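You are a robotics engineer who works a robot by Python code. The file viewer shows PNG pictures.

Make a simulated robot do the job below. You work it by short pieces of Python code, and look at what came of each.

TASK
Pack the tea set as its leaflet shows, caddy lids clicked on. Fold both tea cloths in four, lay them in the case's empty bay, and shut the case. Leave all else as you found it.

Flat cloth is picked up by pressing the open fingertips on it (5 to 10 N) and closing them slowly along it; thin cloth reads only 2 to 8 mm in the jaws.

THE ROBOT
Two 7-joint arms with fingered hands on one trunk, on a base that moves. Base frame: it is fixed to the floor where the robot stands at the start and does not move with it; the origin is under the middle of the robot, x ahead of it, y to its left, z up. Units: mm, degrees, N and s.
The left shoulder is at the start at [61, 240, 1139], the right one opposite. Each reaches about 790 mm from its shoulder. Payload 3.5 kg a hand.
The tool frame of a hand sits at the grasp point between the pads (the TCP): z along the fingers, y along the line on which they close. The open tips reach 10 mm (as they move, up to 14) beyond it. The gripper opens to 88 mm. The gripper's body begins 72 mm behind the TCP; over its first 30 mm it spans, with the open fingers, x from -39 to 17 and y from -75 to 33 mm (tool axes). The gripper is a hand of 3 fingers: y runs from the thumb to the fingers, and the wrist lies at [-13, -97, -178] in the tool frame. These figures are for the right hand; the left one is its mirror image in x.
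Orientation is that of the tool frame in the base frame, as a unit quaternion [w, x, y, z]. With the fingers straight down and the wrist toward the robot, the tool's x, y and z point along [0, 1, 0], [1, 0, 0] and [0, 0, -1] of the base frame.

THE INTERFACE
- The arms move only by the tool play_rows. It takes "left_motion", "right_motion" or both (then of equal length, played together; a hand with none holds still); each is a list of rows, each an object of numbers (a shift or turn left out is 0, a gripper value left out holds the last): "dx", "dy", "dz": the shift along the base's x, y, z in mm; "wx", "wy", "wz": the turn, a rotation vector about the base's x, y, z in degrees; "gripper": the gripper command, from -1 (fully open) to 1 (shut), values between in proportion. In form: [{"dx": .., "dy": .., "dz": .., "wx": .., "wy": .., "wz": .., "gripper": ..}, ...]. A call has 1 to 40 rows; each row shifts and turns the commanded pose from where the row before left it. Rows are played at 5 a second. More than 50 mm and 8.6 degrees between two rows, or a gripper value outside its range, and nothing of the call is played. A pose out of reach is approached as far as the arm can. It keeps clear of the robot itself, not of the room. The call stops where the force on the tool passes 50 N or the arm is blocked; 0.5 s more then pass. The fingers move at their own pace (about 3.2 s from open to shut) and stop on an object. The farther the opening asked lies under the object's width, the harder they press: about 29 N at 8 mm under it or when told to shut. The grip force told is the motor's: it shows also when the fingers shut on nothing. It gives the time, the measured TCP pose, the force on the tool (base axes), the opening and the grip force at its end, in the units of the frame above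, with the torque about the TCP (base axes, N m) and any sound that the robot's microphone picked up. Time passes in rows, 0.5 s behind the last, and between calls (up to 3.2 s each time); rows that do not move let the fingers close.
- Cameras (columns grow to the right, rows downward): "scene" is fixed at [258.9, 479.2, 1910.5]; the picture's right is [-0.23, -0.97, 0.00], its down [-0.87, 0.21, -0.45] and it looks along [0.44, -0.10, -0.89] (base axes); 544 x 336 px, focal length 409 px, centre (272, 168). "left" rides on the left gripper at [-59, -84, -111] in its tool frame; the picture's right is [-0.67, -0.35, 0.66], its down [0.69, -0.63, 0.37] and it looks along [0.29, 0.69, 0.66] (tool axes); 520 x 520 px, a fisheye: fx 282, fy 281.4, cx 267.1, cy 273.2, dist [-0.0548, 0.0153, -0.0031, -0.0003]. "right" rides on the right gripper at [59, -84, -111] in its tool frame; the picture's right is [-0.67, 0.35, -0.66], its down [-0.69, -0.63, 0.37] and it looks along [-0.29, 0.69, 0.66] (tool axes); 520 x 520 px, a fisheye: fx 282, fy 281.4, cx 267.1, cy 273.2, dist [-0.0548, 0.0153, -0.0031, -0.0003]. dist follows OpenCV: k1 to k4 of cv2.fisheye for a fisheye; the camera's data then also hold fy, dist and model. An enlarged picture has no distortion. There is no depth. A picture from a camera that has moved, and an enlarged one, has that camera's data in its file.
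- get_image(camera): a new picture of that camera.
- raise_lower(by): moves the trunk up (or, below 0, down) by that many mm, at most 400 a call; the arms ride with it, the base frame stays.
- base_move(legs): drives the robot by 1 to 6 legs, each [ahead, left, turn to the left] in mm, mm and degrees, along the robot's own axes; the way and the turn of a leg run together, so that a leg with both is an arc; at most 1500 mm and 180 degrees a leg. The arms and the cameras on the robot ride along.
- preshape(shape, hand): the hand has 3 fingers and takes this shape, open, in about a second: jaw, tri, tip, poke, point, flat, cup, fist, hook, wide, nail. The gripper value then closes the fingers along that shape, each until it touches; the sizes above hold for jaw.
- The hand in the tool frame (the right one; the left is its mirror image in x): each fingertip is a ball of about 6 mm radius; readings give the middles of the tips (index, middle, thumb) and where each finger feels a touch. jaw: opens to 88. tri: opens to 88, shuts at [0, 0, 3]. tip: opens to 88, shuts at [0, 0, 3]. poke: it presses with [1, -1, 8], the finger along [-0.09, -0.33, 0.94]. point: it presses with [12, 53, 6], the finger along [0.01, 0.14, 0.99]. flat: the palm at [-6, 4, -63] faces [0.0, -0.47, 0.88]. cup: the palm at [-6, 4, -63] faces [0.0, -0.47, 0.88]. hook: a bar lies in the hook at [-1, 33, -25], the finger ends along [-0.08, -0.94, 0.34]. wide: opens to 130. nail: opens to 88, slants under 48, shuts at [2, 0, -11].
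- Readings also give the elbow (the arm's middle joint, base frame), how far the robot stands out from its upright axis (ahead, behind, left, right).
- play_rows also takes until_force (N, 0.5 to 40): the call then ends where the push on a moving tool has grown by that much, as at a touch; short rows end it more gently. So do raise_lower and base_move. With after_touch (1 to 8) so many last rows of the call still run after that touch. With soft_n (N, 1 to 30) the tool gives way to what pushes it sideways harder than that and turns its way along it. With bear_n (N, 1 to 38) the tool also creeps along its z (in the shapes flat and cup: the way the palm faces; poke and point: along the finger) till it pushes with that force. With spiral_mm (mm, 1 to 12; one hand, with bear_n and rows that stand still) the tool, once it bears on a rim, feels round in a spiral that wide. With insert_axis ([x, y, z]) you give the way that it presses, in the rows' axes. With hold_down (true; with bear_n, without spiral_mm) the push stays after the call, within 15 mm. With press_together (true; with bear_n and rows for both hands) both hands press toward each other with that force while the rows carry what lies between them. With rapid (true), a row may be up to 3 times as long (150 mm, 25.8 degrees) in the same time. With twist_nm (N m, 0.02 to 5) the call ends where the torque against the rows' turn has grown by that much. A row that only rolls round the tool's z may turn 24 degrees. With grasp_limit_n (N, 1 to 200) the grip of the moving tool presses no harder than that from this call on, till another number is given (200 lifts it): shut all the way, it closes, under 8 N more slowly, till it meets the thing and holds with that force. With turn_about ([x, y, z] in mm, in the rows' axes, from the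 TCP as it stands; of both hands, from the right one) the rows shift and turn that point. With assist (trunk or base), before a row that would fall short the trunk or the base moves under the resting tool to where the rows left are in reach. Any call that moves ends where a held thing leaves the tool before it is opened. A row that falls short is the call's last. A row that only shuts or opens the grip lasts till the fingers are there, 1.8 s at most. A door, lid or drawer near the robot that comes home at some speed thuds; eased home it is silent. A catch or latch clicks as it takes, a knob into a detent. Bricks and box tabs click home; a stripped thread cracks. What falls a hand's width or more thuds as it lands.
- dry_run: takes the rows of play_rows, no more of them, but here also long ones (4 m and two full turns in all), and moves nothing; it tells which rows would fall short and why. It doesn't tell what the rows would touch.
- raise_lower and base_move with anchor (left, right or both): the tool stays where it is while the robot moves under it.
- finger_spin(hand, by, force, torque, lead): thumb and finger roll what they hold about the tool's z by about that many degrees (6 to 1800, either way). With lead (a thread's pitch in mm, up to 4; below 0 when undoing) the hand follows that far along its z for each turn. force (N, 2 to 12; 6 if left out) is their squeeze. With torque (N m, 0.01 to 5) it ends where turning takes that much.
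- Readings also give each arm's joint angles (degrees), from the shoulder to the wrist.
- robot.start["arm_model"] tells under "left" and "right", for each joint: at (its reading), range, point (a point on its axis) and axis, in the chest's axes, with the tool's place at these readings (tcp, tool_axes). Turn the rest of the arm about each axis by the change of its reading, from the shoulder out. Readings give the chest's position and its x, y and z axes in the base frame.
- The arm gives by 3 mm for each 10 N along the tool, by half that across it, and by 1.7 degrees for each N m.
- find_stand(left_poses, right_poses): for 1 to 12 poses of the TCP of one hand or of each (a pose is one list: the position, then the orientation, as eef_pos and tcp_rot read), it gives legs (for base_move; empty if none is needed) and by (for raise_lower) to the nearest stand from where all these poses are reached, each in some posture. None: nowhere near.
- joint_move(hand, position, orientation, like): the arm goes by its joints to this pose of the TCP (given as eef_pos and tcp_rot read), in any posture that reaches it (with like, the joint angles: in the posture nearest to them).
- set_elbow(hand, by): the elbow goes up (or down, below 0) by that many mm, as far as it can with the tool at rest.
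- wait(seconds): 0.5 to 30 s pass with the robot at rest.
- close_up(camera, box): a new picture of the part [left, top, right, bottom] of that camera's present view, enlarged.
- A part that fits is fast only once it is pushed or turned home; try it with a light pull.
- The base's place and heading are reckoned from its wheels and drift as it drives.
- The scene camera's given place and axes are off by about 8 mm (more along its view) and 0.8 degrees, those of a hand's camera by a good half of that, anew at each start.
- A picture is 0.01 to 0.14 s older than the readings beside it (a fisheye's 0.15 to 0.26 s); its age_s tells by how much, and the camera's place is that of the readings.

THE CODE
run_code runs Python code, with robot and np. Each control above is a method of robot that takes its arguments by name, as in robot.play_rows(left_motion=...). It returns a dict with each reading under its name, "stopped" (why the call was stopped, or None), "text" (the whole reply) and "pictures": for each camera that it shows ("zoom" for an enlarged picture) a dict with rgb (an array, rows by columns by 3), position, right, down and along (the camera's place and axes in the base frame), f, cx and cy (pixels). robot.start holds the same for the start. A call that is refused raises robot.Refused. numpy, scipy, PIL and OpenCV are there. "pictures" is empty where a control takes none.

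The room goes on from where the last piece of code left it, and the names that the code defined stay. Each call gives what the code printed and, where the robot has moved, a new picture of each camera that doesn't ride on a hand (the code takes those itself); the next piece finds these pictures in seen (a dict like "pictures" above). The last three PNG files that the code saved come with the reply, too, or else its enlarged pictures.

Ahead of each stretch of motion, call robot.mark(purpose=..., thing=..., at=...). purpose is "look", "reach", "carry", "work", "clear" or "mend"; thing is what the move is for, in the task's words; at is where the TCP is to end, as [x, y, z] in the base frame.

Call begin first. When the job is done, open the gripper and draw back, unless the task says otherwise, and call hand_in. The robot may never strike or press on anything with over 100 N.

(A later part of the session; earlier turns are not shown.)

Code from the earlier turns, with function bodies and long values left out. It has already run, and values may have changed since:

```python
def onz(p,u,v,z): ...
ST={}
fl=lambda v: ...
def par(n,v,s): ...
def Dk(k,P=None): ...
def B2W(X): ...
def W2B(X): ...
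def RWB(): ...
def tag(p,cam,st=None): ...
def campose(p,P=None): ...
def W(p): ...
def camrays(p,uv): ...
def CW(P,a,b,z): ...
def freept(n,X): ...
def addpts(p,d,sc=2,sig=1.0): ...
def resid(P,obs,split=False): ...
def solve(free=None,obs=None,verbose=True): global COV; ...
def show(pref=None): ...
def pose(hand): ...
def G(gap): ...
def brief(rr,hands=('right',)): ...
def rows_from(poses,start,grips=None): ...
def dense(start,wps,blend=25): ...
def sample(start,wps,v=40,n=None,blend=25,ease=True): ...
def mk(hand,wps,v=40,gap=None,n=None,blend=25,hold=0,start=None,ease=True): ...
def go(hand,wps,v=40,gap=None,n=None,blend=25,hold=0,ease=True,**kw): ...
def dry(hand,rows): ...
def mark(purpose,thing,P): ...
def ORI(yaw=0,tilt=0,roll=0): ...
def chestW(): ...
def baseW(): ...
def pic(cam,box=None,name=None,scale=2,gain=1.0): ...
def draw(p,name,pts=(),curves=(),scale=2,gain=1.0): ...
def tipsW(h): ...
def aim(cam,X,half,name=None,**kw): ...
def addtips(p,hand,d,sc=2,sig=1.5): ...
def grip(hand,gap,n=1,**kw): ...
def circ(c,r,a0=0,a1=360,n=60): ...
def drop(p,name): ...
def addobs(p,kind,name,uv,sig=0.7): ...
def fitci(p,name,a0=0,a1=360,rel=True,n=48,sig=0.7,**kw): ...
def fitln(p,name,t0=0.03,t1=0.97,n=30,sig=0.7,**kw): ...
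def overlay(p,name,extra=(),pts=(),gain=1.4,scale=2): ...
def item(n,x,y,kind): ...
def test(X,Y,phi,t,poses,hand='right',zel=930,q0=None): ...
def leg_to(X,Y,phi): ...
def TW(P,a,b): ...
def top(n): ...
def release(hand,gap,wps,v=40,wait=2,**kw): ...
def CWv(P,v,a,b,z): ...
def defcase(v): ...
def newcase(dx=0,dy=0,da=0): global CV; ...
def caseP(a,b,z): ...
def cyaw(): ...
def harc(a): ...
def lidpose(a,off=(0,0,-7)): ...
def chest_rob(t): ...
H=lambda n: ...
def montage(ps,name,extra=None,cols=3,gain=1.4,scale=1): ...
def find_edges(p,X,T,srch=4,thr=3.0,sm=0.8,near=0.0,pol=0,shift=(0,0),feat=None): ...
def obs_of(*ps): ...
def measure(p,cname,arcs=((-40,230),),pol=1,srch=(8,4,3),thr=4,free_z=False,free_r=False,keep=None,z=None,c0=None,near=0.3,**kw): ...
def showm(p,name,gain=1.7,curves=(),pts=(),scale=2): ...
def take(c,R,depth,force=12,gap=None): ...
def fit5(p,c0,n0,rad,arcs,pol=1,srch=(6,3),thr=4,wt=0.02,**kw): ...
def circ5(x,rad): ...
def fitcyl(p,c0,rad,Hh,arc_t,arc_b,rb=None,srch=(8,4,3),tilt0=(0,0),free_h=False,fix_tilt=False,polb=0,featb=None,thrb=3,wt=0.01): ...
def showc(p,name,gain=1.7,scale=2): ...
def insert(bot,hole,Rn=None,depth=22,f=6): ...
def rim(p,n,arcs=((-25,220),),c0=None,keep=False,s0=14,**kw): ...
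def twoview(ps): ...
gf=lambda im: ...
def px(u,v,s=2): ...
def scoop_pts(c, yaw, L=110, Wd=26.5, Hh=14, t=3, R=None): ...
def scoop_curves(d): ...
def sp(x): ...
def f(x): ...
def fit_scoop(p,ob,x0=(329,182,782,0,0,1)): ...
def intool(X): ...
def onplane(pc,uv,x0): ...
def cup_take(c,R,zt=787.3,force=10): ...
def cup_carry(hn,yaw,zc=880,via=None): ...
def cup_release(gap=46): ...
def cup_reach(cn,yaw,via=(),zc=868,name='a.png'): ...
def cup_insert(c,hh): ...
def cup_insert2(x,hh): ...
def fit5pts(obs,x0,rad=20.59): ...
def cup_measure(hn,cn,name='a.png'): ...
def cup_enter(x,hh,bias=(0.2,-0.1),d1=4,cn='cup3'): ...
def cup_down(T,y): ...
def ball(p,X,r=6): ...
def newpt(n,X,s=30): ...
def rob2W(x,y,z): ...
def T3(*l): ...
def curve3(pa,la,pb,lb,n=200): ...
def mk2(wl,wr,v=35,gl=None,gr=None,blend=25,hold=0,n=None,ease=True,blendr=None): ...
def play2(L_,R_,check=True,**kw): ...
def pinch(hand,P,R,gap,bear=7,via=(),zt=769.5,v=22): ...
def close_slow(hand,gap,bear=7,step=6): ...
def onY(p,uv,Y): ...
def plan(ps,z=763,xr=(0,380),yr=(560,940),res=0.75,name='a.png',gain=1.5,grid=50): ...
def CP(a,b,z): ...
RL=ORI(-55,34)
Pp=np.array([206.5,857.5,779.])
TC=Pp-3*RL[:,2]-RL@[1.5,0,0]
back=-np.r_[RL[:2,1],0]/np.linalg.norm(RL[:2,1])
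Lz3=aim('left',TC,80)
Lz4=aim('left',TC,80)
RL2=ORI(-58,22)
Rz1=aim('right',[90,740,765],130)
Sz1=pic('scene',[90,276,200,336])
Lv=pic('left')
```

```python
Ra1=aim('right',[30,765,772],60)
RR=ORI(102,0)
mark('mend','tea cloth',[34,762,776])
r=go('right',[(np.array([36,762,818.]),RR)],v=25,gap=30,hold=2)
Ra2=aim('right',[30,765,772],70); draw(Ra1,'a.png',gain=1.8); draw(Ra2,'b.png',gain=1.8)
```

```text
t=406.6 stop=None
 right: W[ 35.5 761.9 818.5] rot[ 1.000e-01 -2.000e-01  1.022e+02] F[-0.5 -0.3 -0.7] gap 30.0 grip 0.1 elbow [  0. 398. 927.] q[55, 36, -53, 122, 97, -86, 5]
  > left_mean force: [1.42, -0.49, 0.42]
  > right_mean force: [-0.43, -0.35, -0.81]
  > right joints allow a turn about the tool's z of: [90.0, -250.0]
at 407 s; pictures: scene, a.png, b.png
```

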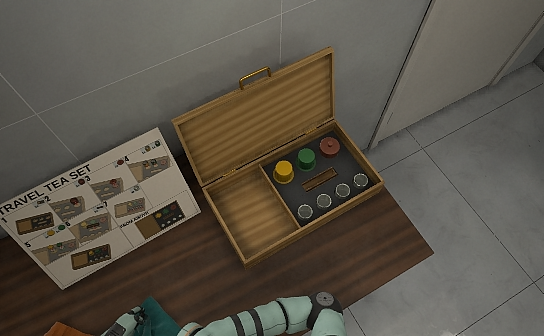

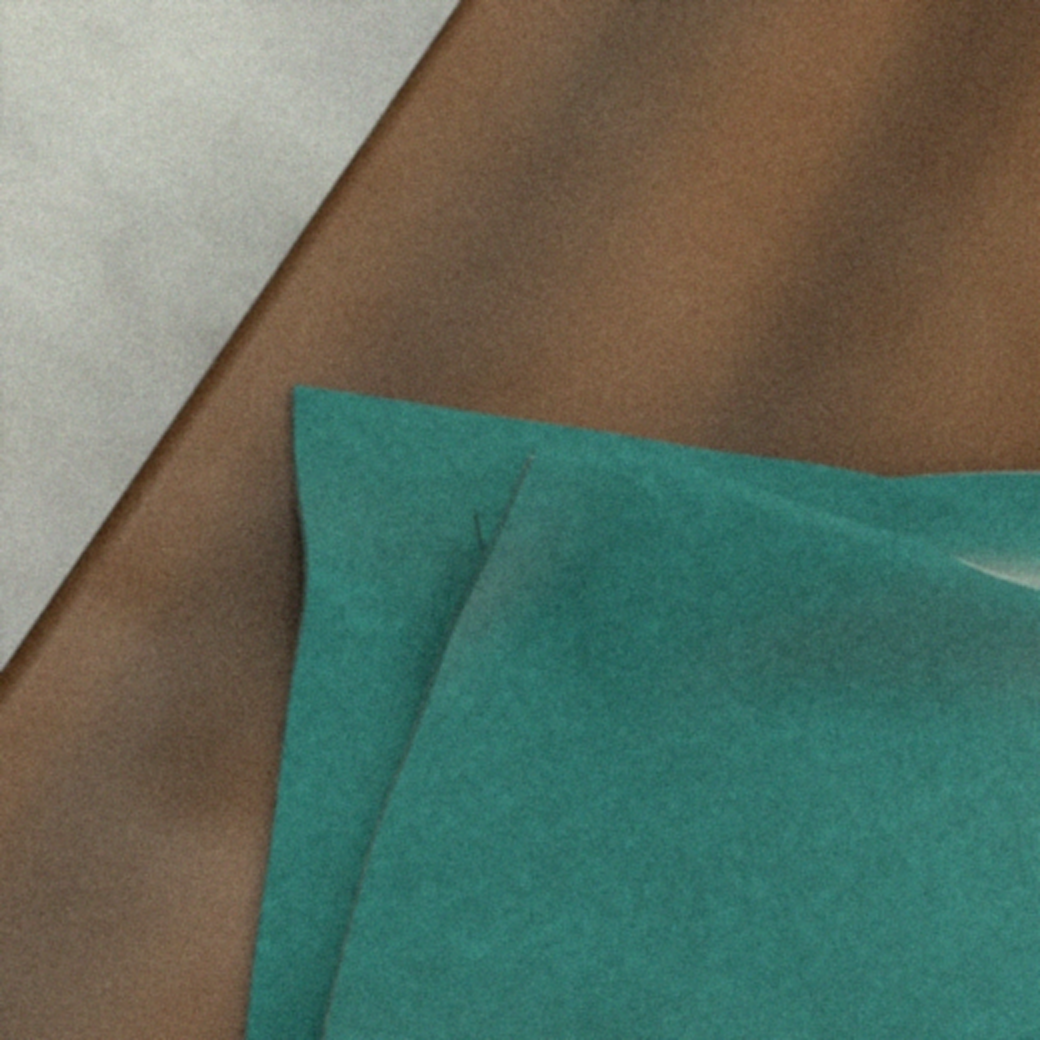

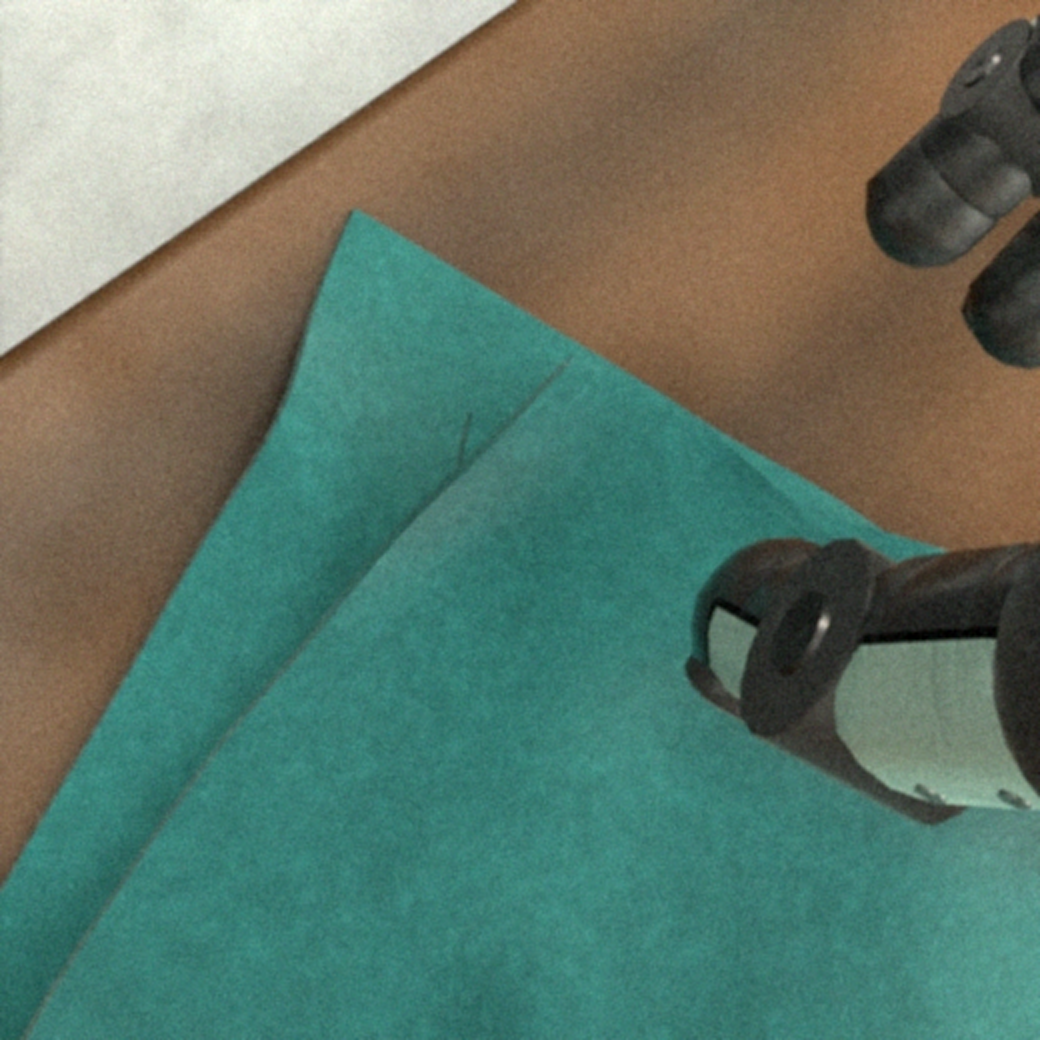

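```python
print('crest end',T3((Ra2,(574,355)),(Ra1,(533,452))),'corner',T3((Ra2,(470,413)),(Ra1,(476,512))),'N',T3((Ra2,(354,208)),(Ra1,(294,384))))
e=curve3(Ra2,[(700,420),(760,475),(820,525)],Ra1,[(533,452),(640,465),(760,495),(860,527),(960,560),(1040,590)])
e=curve3(Ra2,[(490,440),(400,540),(300,650),(200,770)],Ra1,[(533,452),(495,545),(450,635),(415,730),(375,840),(325,1030)])
```

```text
crest end (array([ 17.6, 753.3, 799.4]), [0.0, 0.0]) corner (array([ 18.7, 756.4, 773.9]), [0.2, 0.2]) N (array([ -4.3, 762.3, 770.1]), [0.4, 0.4])
(700, 420) [ 27.9 754.  807.4] 0.1
(760, 475) [ 36.8 759.2 802. ] 0.1
(820, 525) [ 44.6 761.7 801. ] 0.0
(490, 440) [ 20.9 751.7 782.1] 0.1
(400, 540) [ 19.4 731.6 798. ] 0.1
(300, 650) [ 23.3 727.1 780.9] 0.0
(200, 770) [ 25.6 716.9 776.6] 0.1
at 407 s; pictures: none, as the robot has not moved
```

```python
PR=np.array([32,751.5,789.]); RR=ORI(104,0)
r=go('right',[(PR+[0,1,12],RR),(PR,RR)],v=12,blend=5,until_force=6)
Ra1=aim('right',PR,80); draw(Ra1,'b.png',gain=1.8)
r=grip('right',2,n=3)
print(ST['right_fingertips'])
Ra2=aim('right',PR,80); draw(Ra2,'a.png',gain=1.8)
```

```text
t=408.3 stop=None
 right: W[ 32.2 751.6 789.1] rot[-0.000e+00 -1.000e-01  1.035e+02] F[-0.5  1.1 -0.6] gap 30.0 grip 0.1 elbow [-16. 390. 913.] q[51, 37, -54, 121, 95, -84, -2]
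  > right joints allow a turn about the tool's z of: [120.0, -240.0]
t=410.3 stop=None
 right: W[ 32.  751.6 789.3] rot[-0.000e+00 -1.000e-01  1.037e+02] F[-0.5  1.2 -0.5] gap 1.6 grip 0.1 elbow [-16. 390. 913.] q[51, 37, -54, 121, 95, -84, -2]
  > left_mean force: [1.38, -0.48, 0.4]
  > right_mean force: [-0.78, 1.07, -0.59]
  > right joints allow a turn about the tool's z of: [120.0, -240.0]
[[4.6, 5.6, 3.1], [-9.0, 6.0, 2.5], [0.0, -6.6, 2.0]]
at 410 s; pictures: scene, b.png, a.png
```

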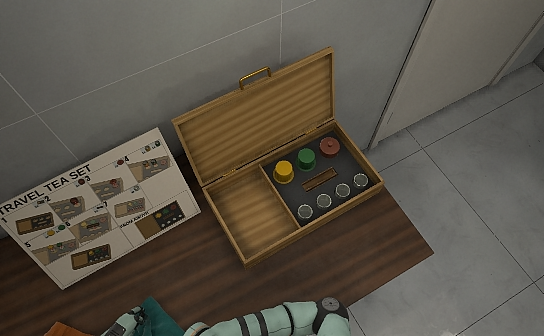

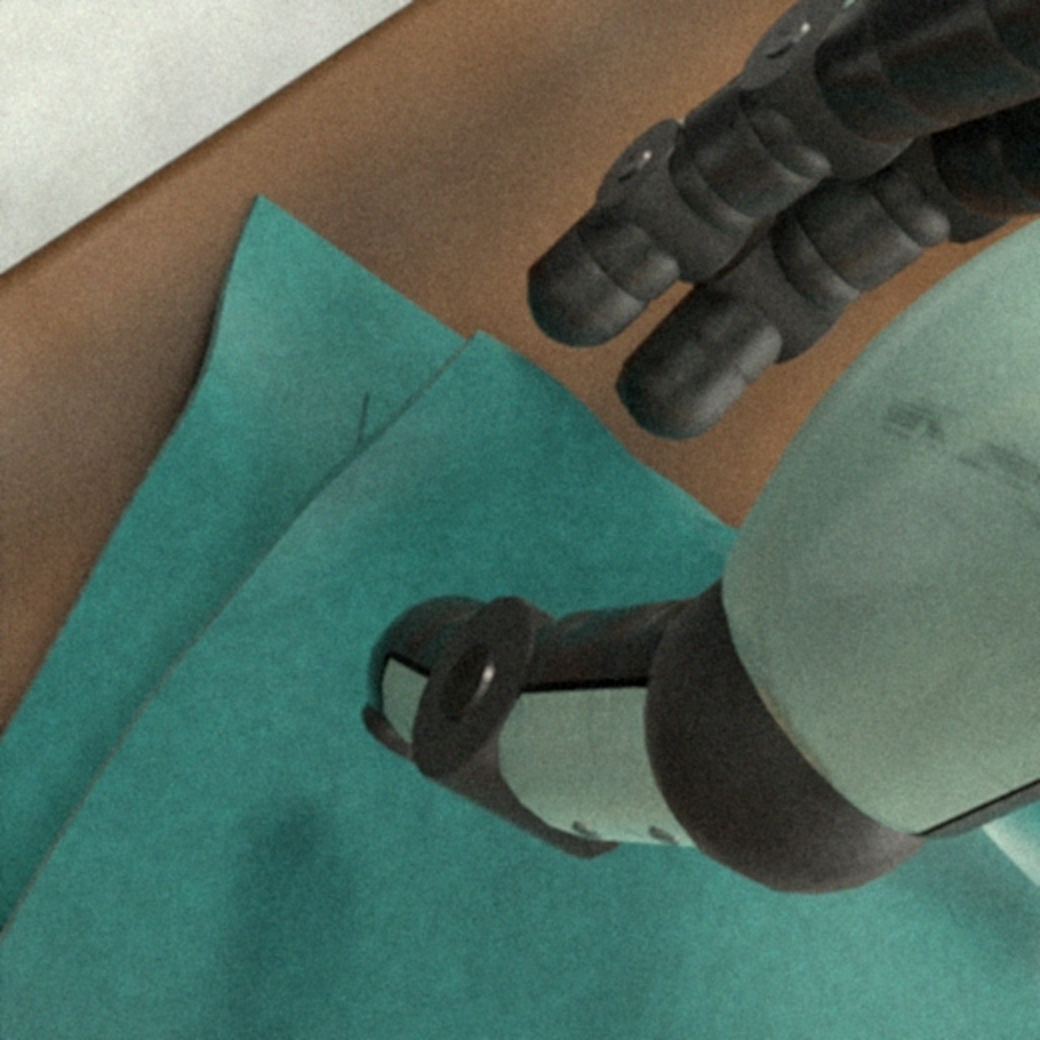

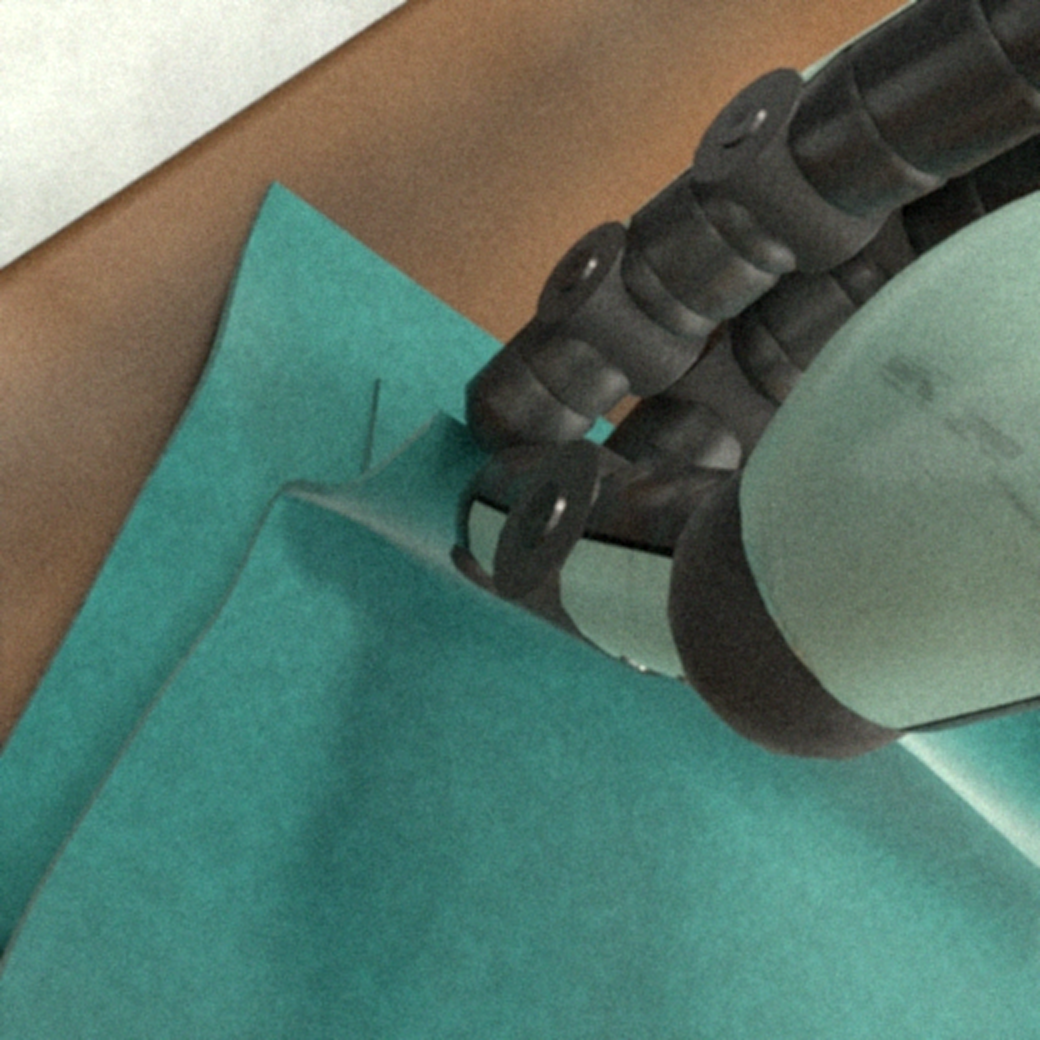

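```python
PR=np.array([33,748,777.5])
r=brief(robot.play_rows(right_motion=[dict(gripper=G(34)),{}]))
r=go('right',[(PR,RR)],v=5,until_force=5,ease=False)
Ra1=aim('right',PR,80); draw(Ra1,'b.png',gain=1.8)
r=grip('right',1.0,n=3)
print(ST['right_fingertips'])
Ra2=aim('right',PR,80); draw(Ra2,'a.png',gain=1.8)
```

```text
t=411.5 stop=None
 right: W[ 32.  751.6 789.3] rot[-0.000e+00 -1.000e-01  1.037e+02] F[-0.5  1.1 -0.6] gap 33.4 grip 0.0 elbow [-16. 390. 913.] q[51, 37, -54, 121, 95, -84, -2]
  > left_mean force: [1.39, -0.49, 0.39]
  > right_mean force: [-0.78, 1.05, -0.59]
  > right joints allow a turn about the tool's z of: [120.0, -240.0]
t=412.5 stop=None
 right: W[ 33.  748.1 777.1] rot[ 1.000e-01 -1.000e-01  1.042e+02] F[-0.9 -0.6 -0.9] gap 33.6 grip 0.0 elbow [-21. 387. 908.] q[49, 37, -54, 120, 95, -83, -5]
  > right joints allow a turn about the tool's z of: [120.0, -240.0]
t=414.9 stop=None
 right: W[ 33.1 748.2 777.3] rot[-0.000e+00 -1.000e-01  1.042e+02] F[-0.8 -0.6 -0.8] gap 0.0 grip 29.3 elbow [-21. 387. 908.] q[50, 37, -54, 120, 95, -83, -4]
  > left_mean force: [1.37, -0.49, 0.37]
  > right_mean force: [-0.7, -0.77, -0.85]
  > right joints allow a turn about the tool's z of: [120.0, -240.0]
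[[6.2, 3.7, 4.2], [-9.6, -1.0, 3.3], [-0.3, -6.1, 3.1]]
at 415 s; pictures: scene, b.png, a.png
```

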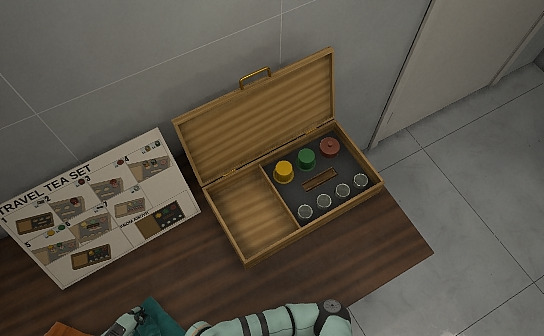

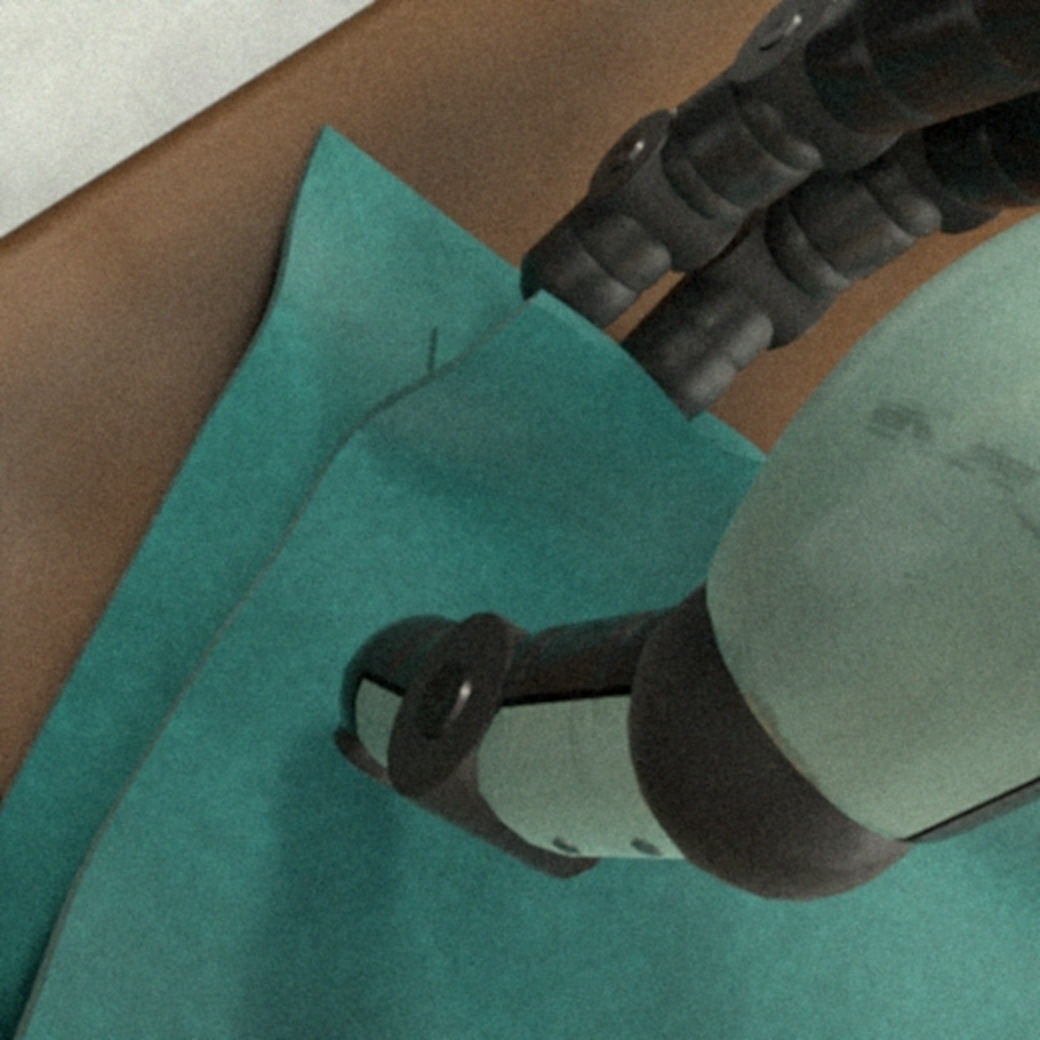

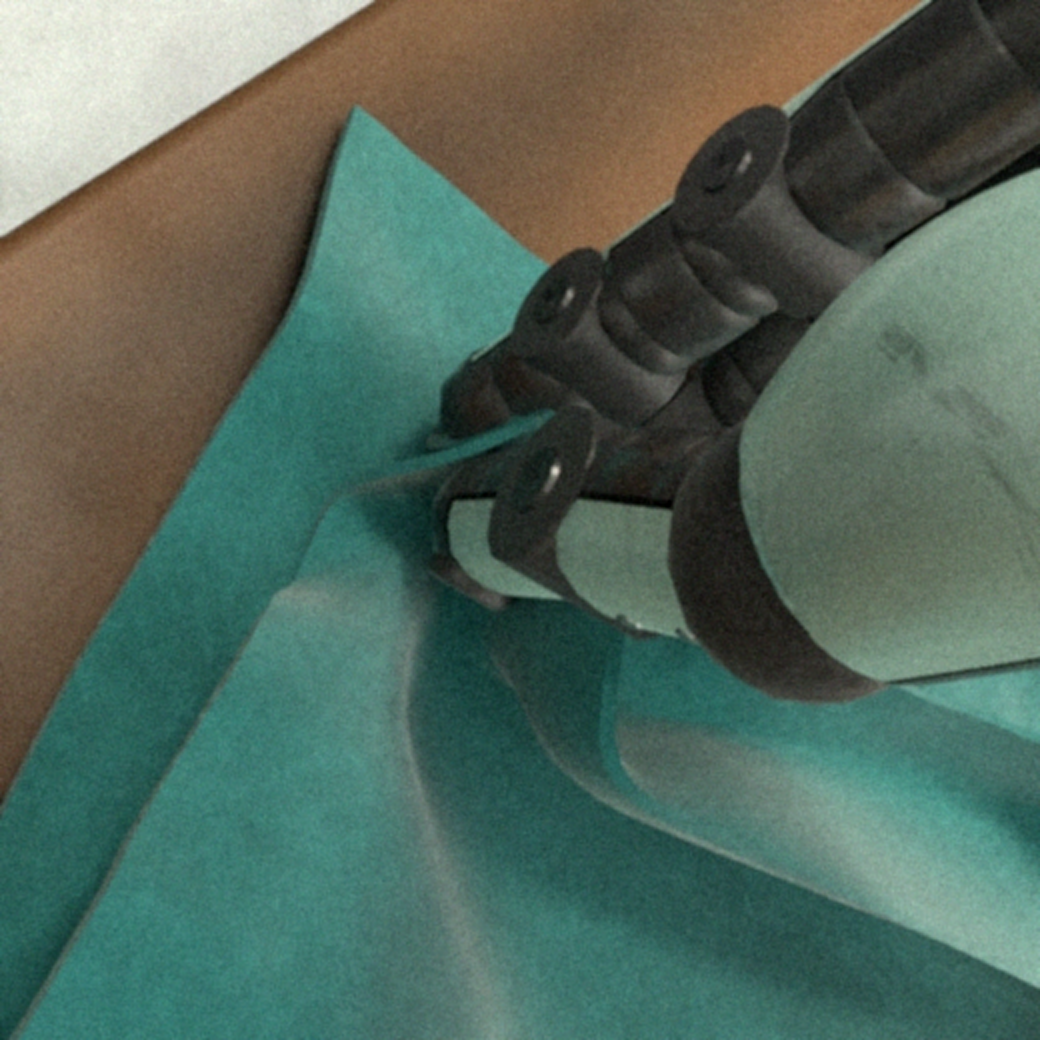

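```python
N=np.array([-4.,763,0]); u=np.array([0.962,0.274,0]); v_=np.array([0.274,-0.962,0])
wr=[(CP(26,45,806),ORI(103)),(CP(23,115,824),ORI(100)),(CP(22,183,798),ORI(98))]
wl=[(CP(213,58,824),ORI(-62,18)),(CP(212,118,830),ORI(-66,14)),(CP(212,183,802),ORI(-68,10))]
L_,R_=mk2(wl,wr,v=18,blend=15)
mark('mend','tea cloth',CP(22,183,798))
r=play2(L_,R_)
if r:
    Rv=pic('right'); draw(Rv,'a.png',gain=1.5); Lv=pic('left'); draw(Lv,'b.png',gain=1.4); Sz1=pic('scene',[90,246,240,336]); draw(Sz1,'c.png',gain=1.5)
```

```text
t=418.5 stop=None
 left: W[250.1 644.5 801.5] rot[  0.2  -9.8 -67.9] F[ 1.   1.1 -0.4] gap 0.0 grip 28.8 elbow [  54. 1007.  951.] q[69, 19, -54, 77, 77, -57, 7]
 right: W[ 66.9 593.1 798. ] rot[ 0.   0.1 98.1] F[-0.6 -1.3 -0.4] gap 0.0 grip 28.8 elbow [-92. 278. 964.] q[37, 62, -36, 123, 113, -81, -23]
  > left joints allow a turn about the tool's z of: [60.0, -100.0]
  > right joints allow a turn about the tool's z of: [140.0, -230.0]
at 419 s; pictures: scene, a.png, b.png, c.png
```

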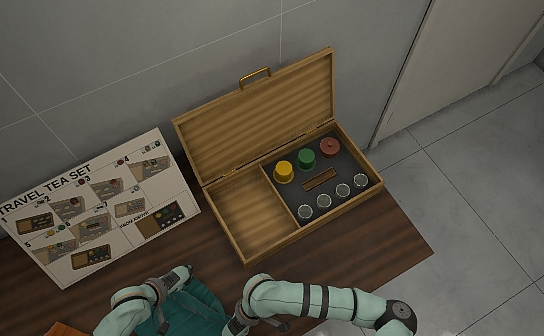

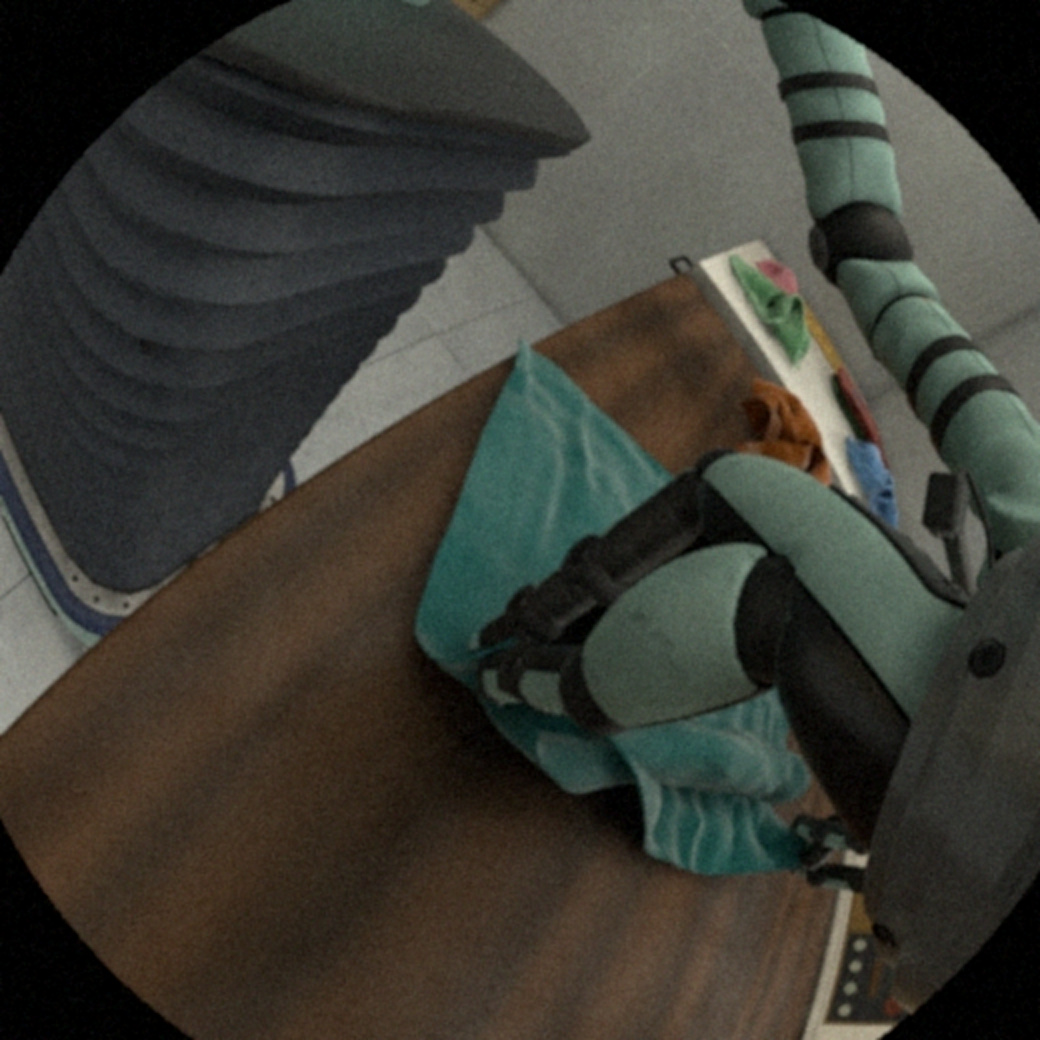

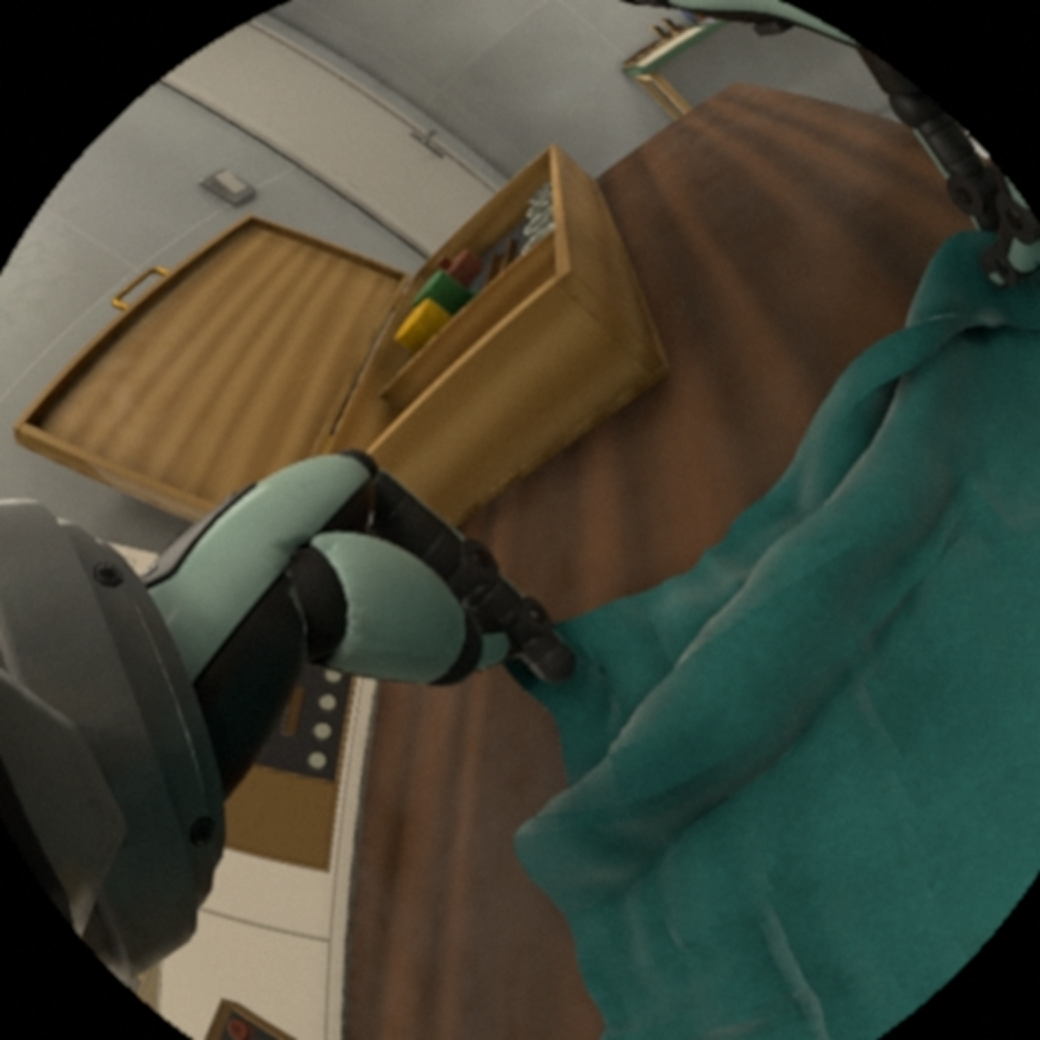

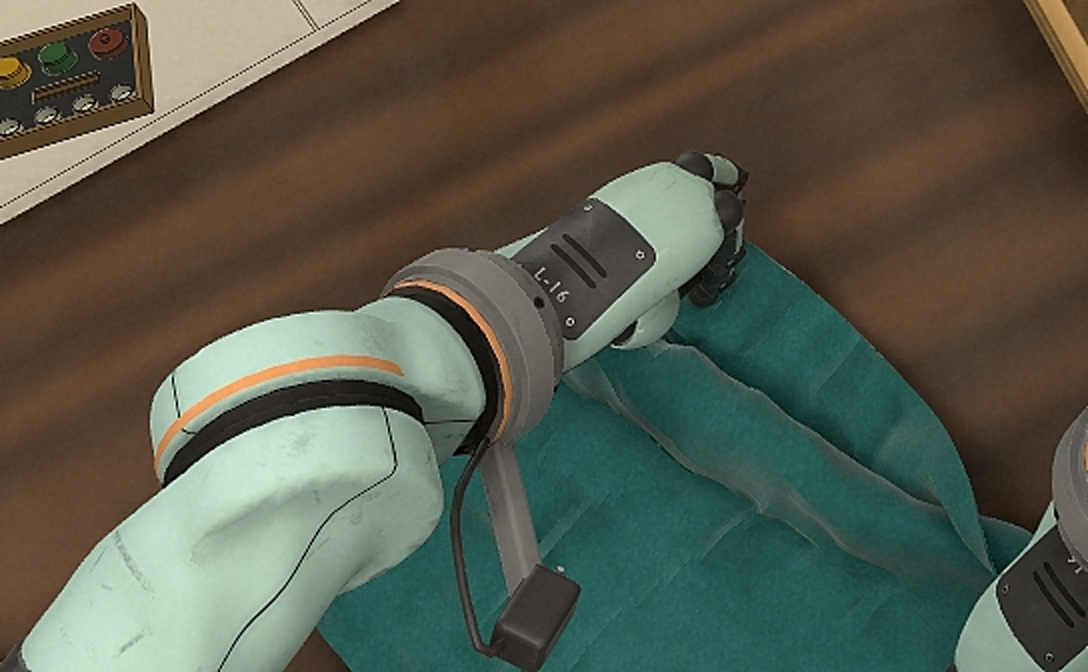

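```python
wr=[(CP(20,197,790),ORI(98))]
wl=[(CP(220,228,796),ORI(-68,10))]
L_,R_=mk2(wl,wr,v=10,blend=0)
mark('mend','tea cloth',CP(20,197,790))
r=play2(L_,R_)
if r:
    Rv=pic('right'); draw(Rv,'a.png',gain=1.5); Lv=pic('left'); draw(Lv,'b.png',gain=1.4); Sz1=pic('scene',[90,246,240,336]); draw(Sz1,'c.png',gain=1.5)
```

```text
t=420.2 stop=None
 left: W[270.1 603.7 795.7] rot[  0.   -9.6 -68.5] F[-0.4  1.9  1.1] gap 0.0 grip 29.0 elbow [ 58. 955. 964.] q[74, 10, -53, 61, 80, -54, -1]
 right: W[ 69.3 579.1 789.8] rot[ 0.1  0.1 98.1] F[-0.9  0.7 -1.5] gap 0.0 grip 28.8 elbow [-100.  274.  965.] q[35, 63, -35, 121, 114, -81, -26]
  > left joints allow a turn about the tool's z of: [30.0, -90.0]
  > right joints allow a turn about the tool's z of: [150.0, -220.0]
at 420 s; pictures: scene, a.png, b.png, c.png
```

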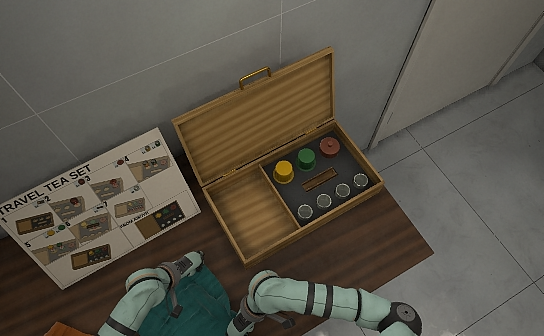

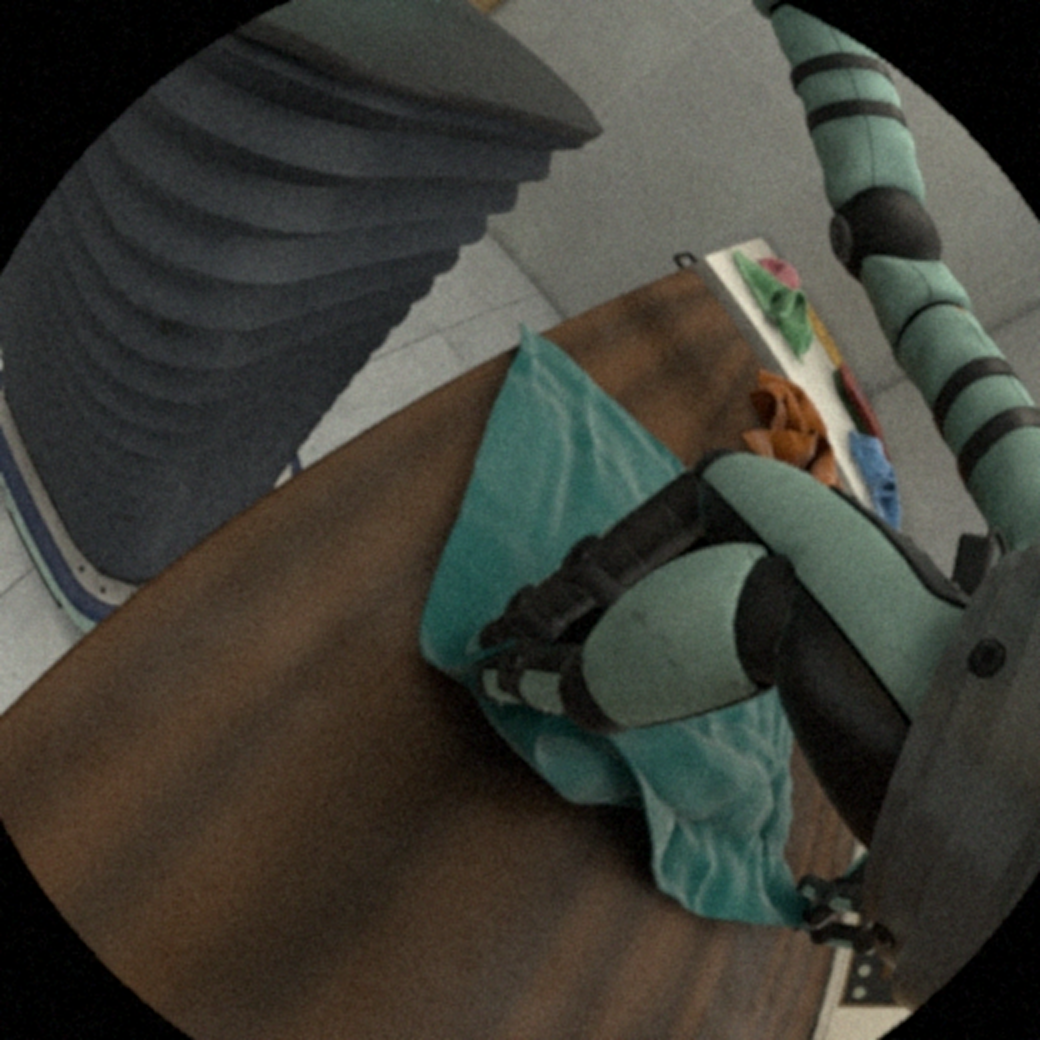

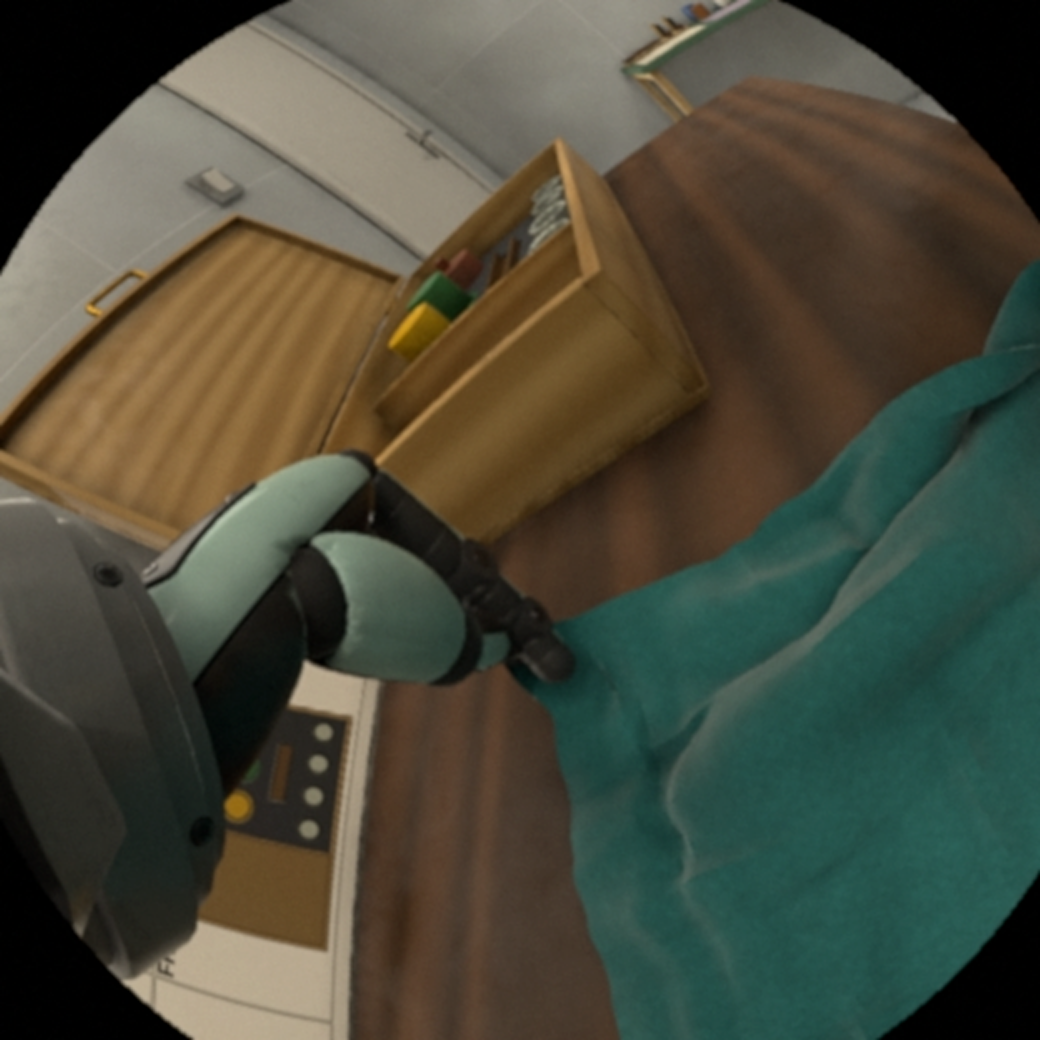

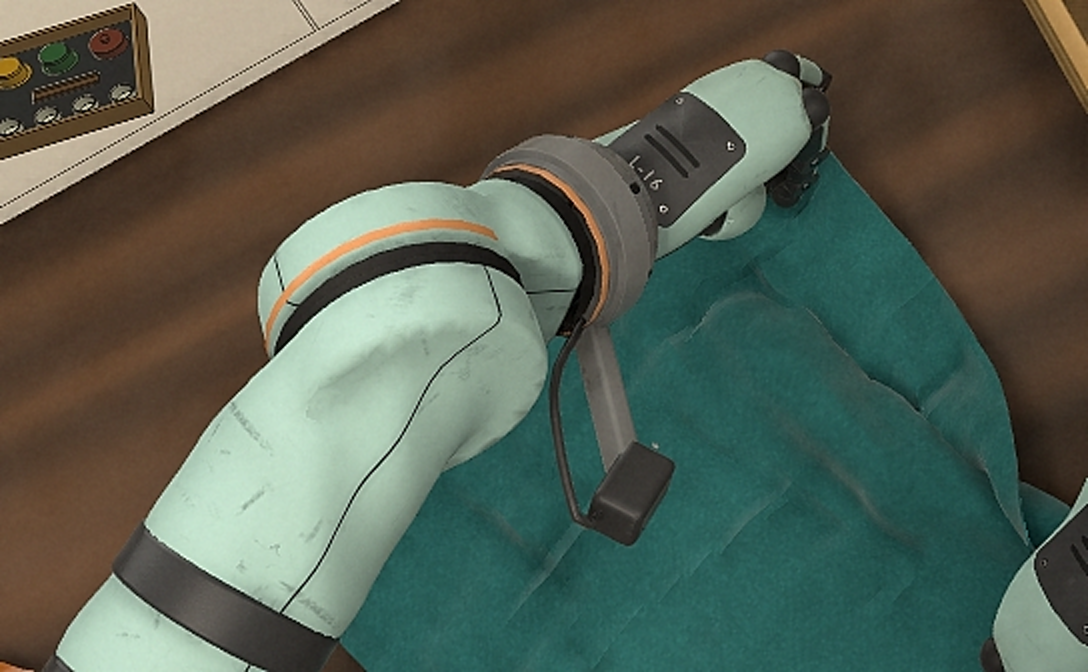

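```python
def inC(X): d=np.array(X)-N; return np.array([d@u,d@v_]).round(1)
print('N',[inC(onz(W(Rv),*px(521,321),z)) for z in (765,772)],'side',[inC(onz(W(Rv),*px(*uv),763)) for uv in [(475,470),(425,610)]],'bottom',[inC(onz(W(Rv),*px(*uv),763)) for uv in [(580,365),(680,460)]])
print('far side',[inC(onz(W(Lv),*px(*uv),764)) for uv in [(573,800),(583,910),(618,1030)]])
wr=[(CP(19,160,820),ORI(100)),(CP(18,120,826),ORI(102)),(CP(17,82,808),ORI(104))]
wl=[(CP(224,180,836),ORI(-66,12)),(CP(226,120,848),ORI(-63,15)),(CP(227,60,822),ORI(-60,18))]
L_,R_=mk2(wl,wr,v=16,blend=15)
mark('work','tea cloth',CP(17,40,778))
r=play2(L_,R_)
if r:
    Rv=pic('right'); draw(Rv,'a.png',gain=1.5); Lv=pic('left'); draw(Lv,'b.png',gain=1.4); Sz1=pic('scene',[90,266,210,336]); draw(Sz1,'c.png',gain=1.5)
```

```text
N [array([-24.4,  21.3]), array([-25.6,  33.9])] side [array([ -5.7, 123. ]), array([  1.2, 183.8])] bottom [array([15.8,  8.2]), array([100.1,   0.9])]
far side [array([244.6, 196.6]), array([250.2, 160.1]), array([247.9, 119.3])]
t=424.0 stop=None
 left: W[231.3 768.  821.4] rot[ -0.  -18.3 -59.9] F[0.9 0.3 0. ] gap 0.0 grip 28.6 elbow [-1.000e+00  1.135e+03  9.310e+02] q[53, 40, -46, 103, 72, -52, 13]
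 right: W[ 35.1 689.4 808.5] rot[ -0.3   0.3 103.9] F[ 0.2 -0.1 -0.2] gap 0.0 grip 29.5 elbow [-37. 336. 938.] q[48, 49, -47, 127, 104, -84, -7]
  > left joints allow a turn about the tool's z of: [240.0, -100.0]
  > right joints allow a turn about the tool's z of: [130.0, -240.0]
at 426 s; pictures: scene, a.png, b.png, c.png
```

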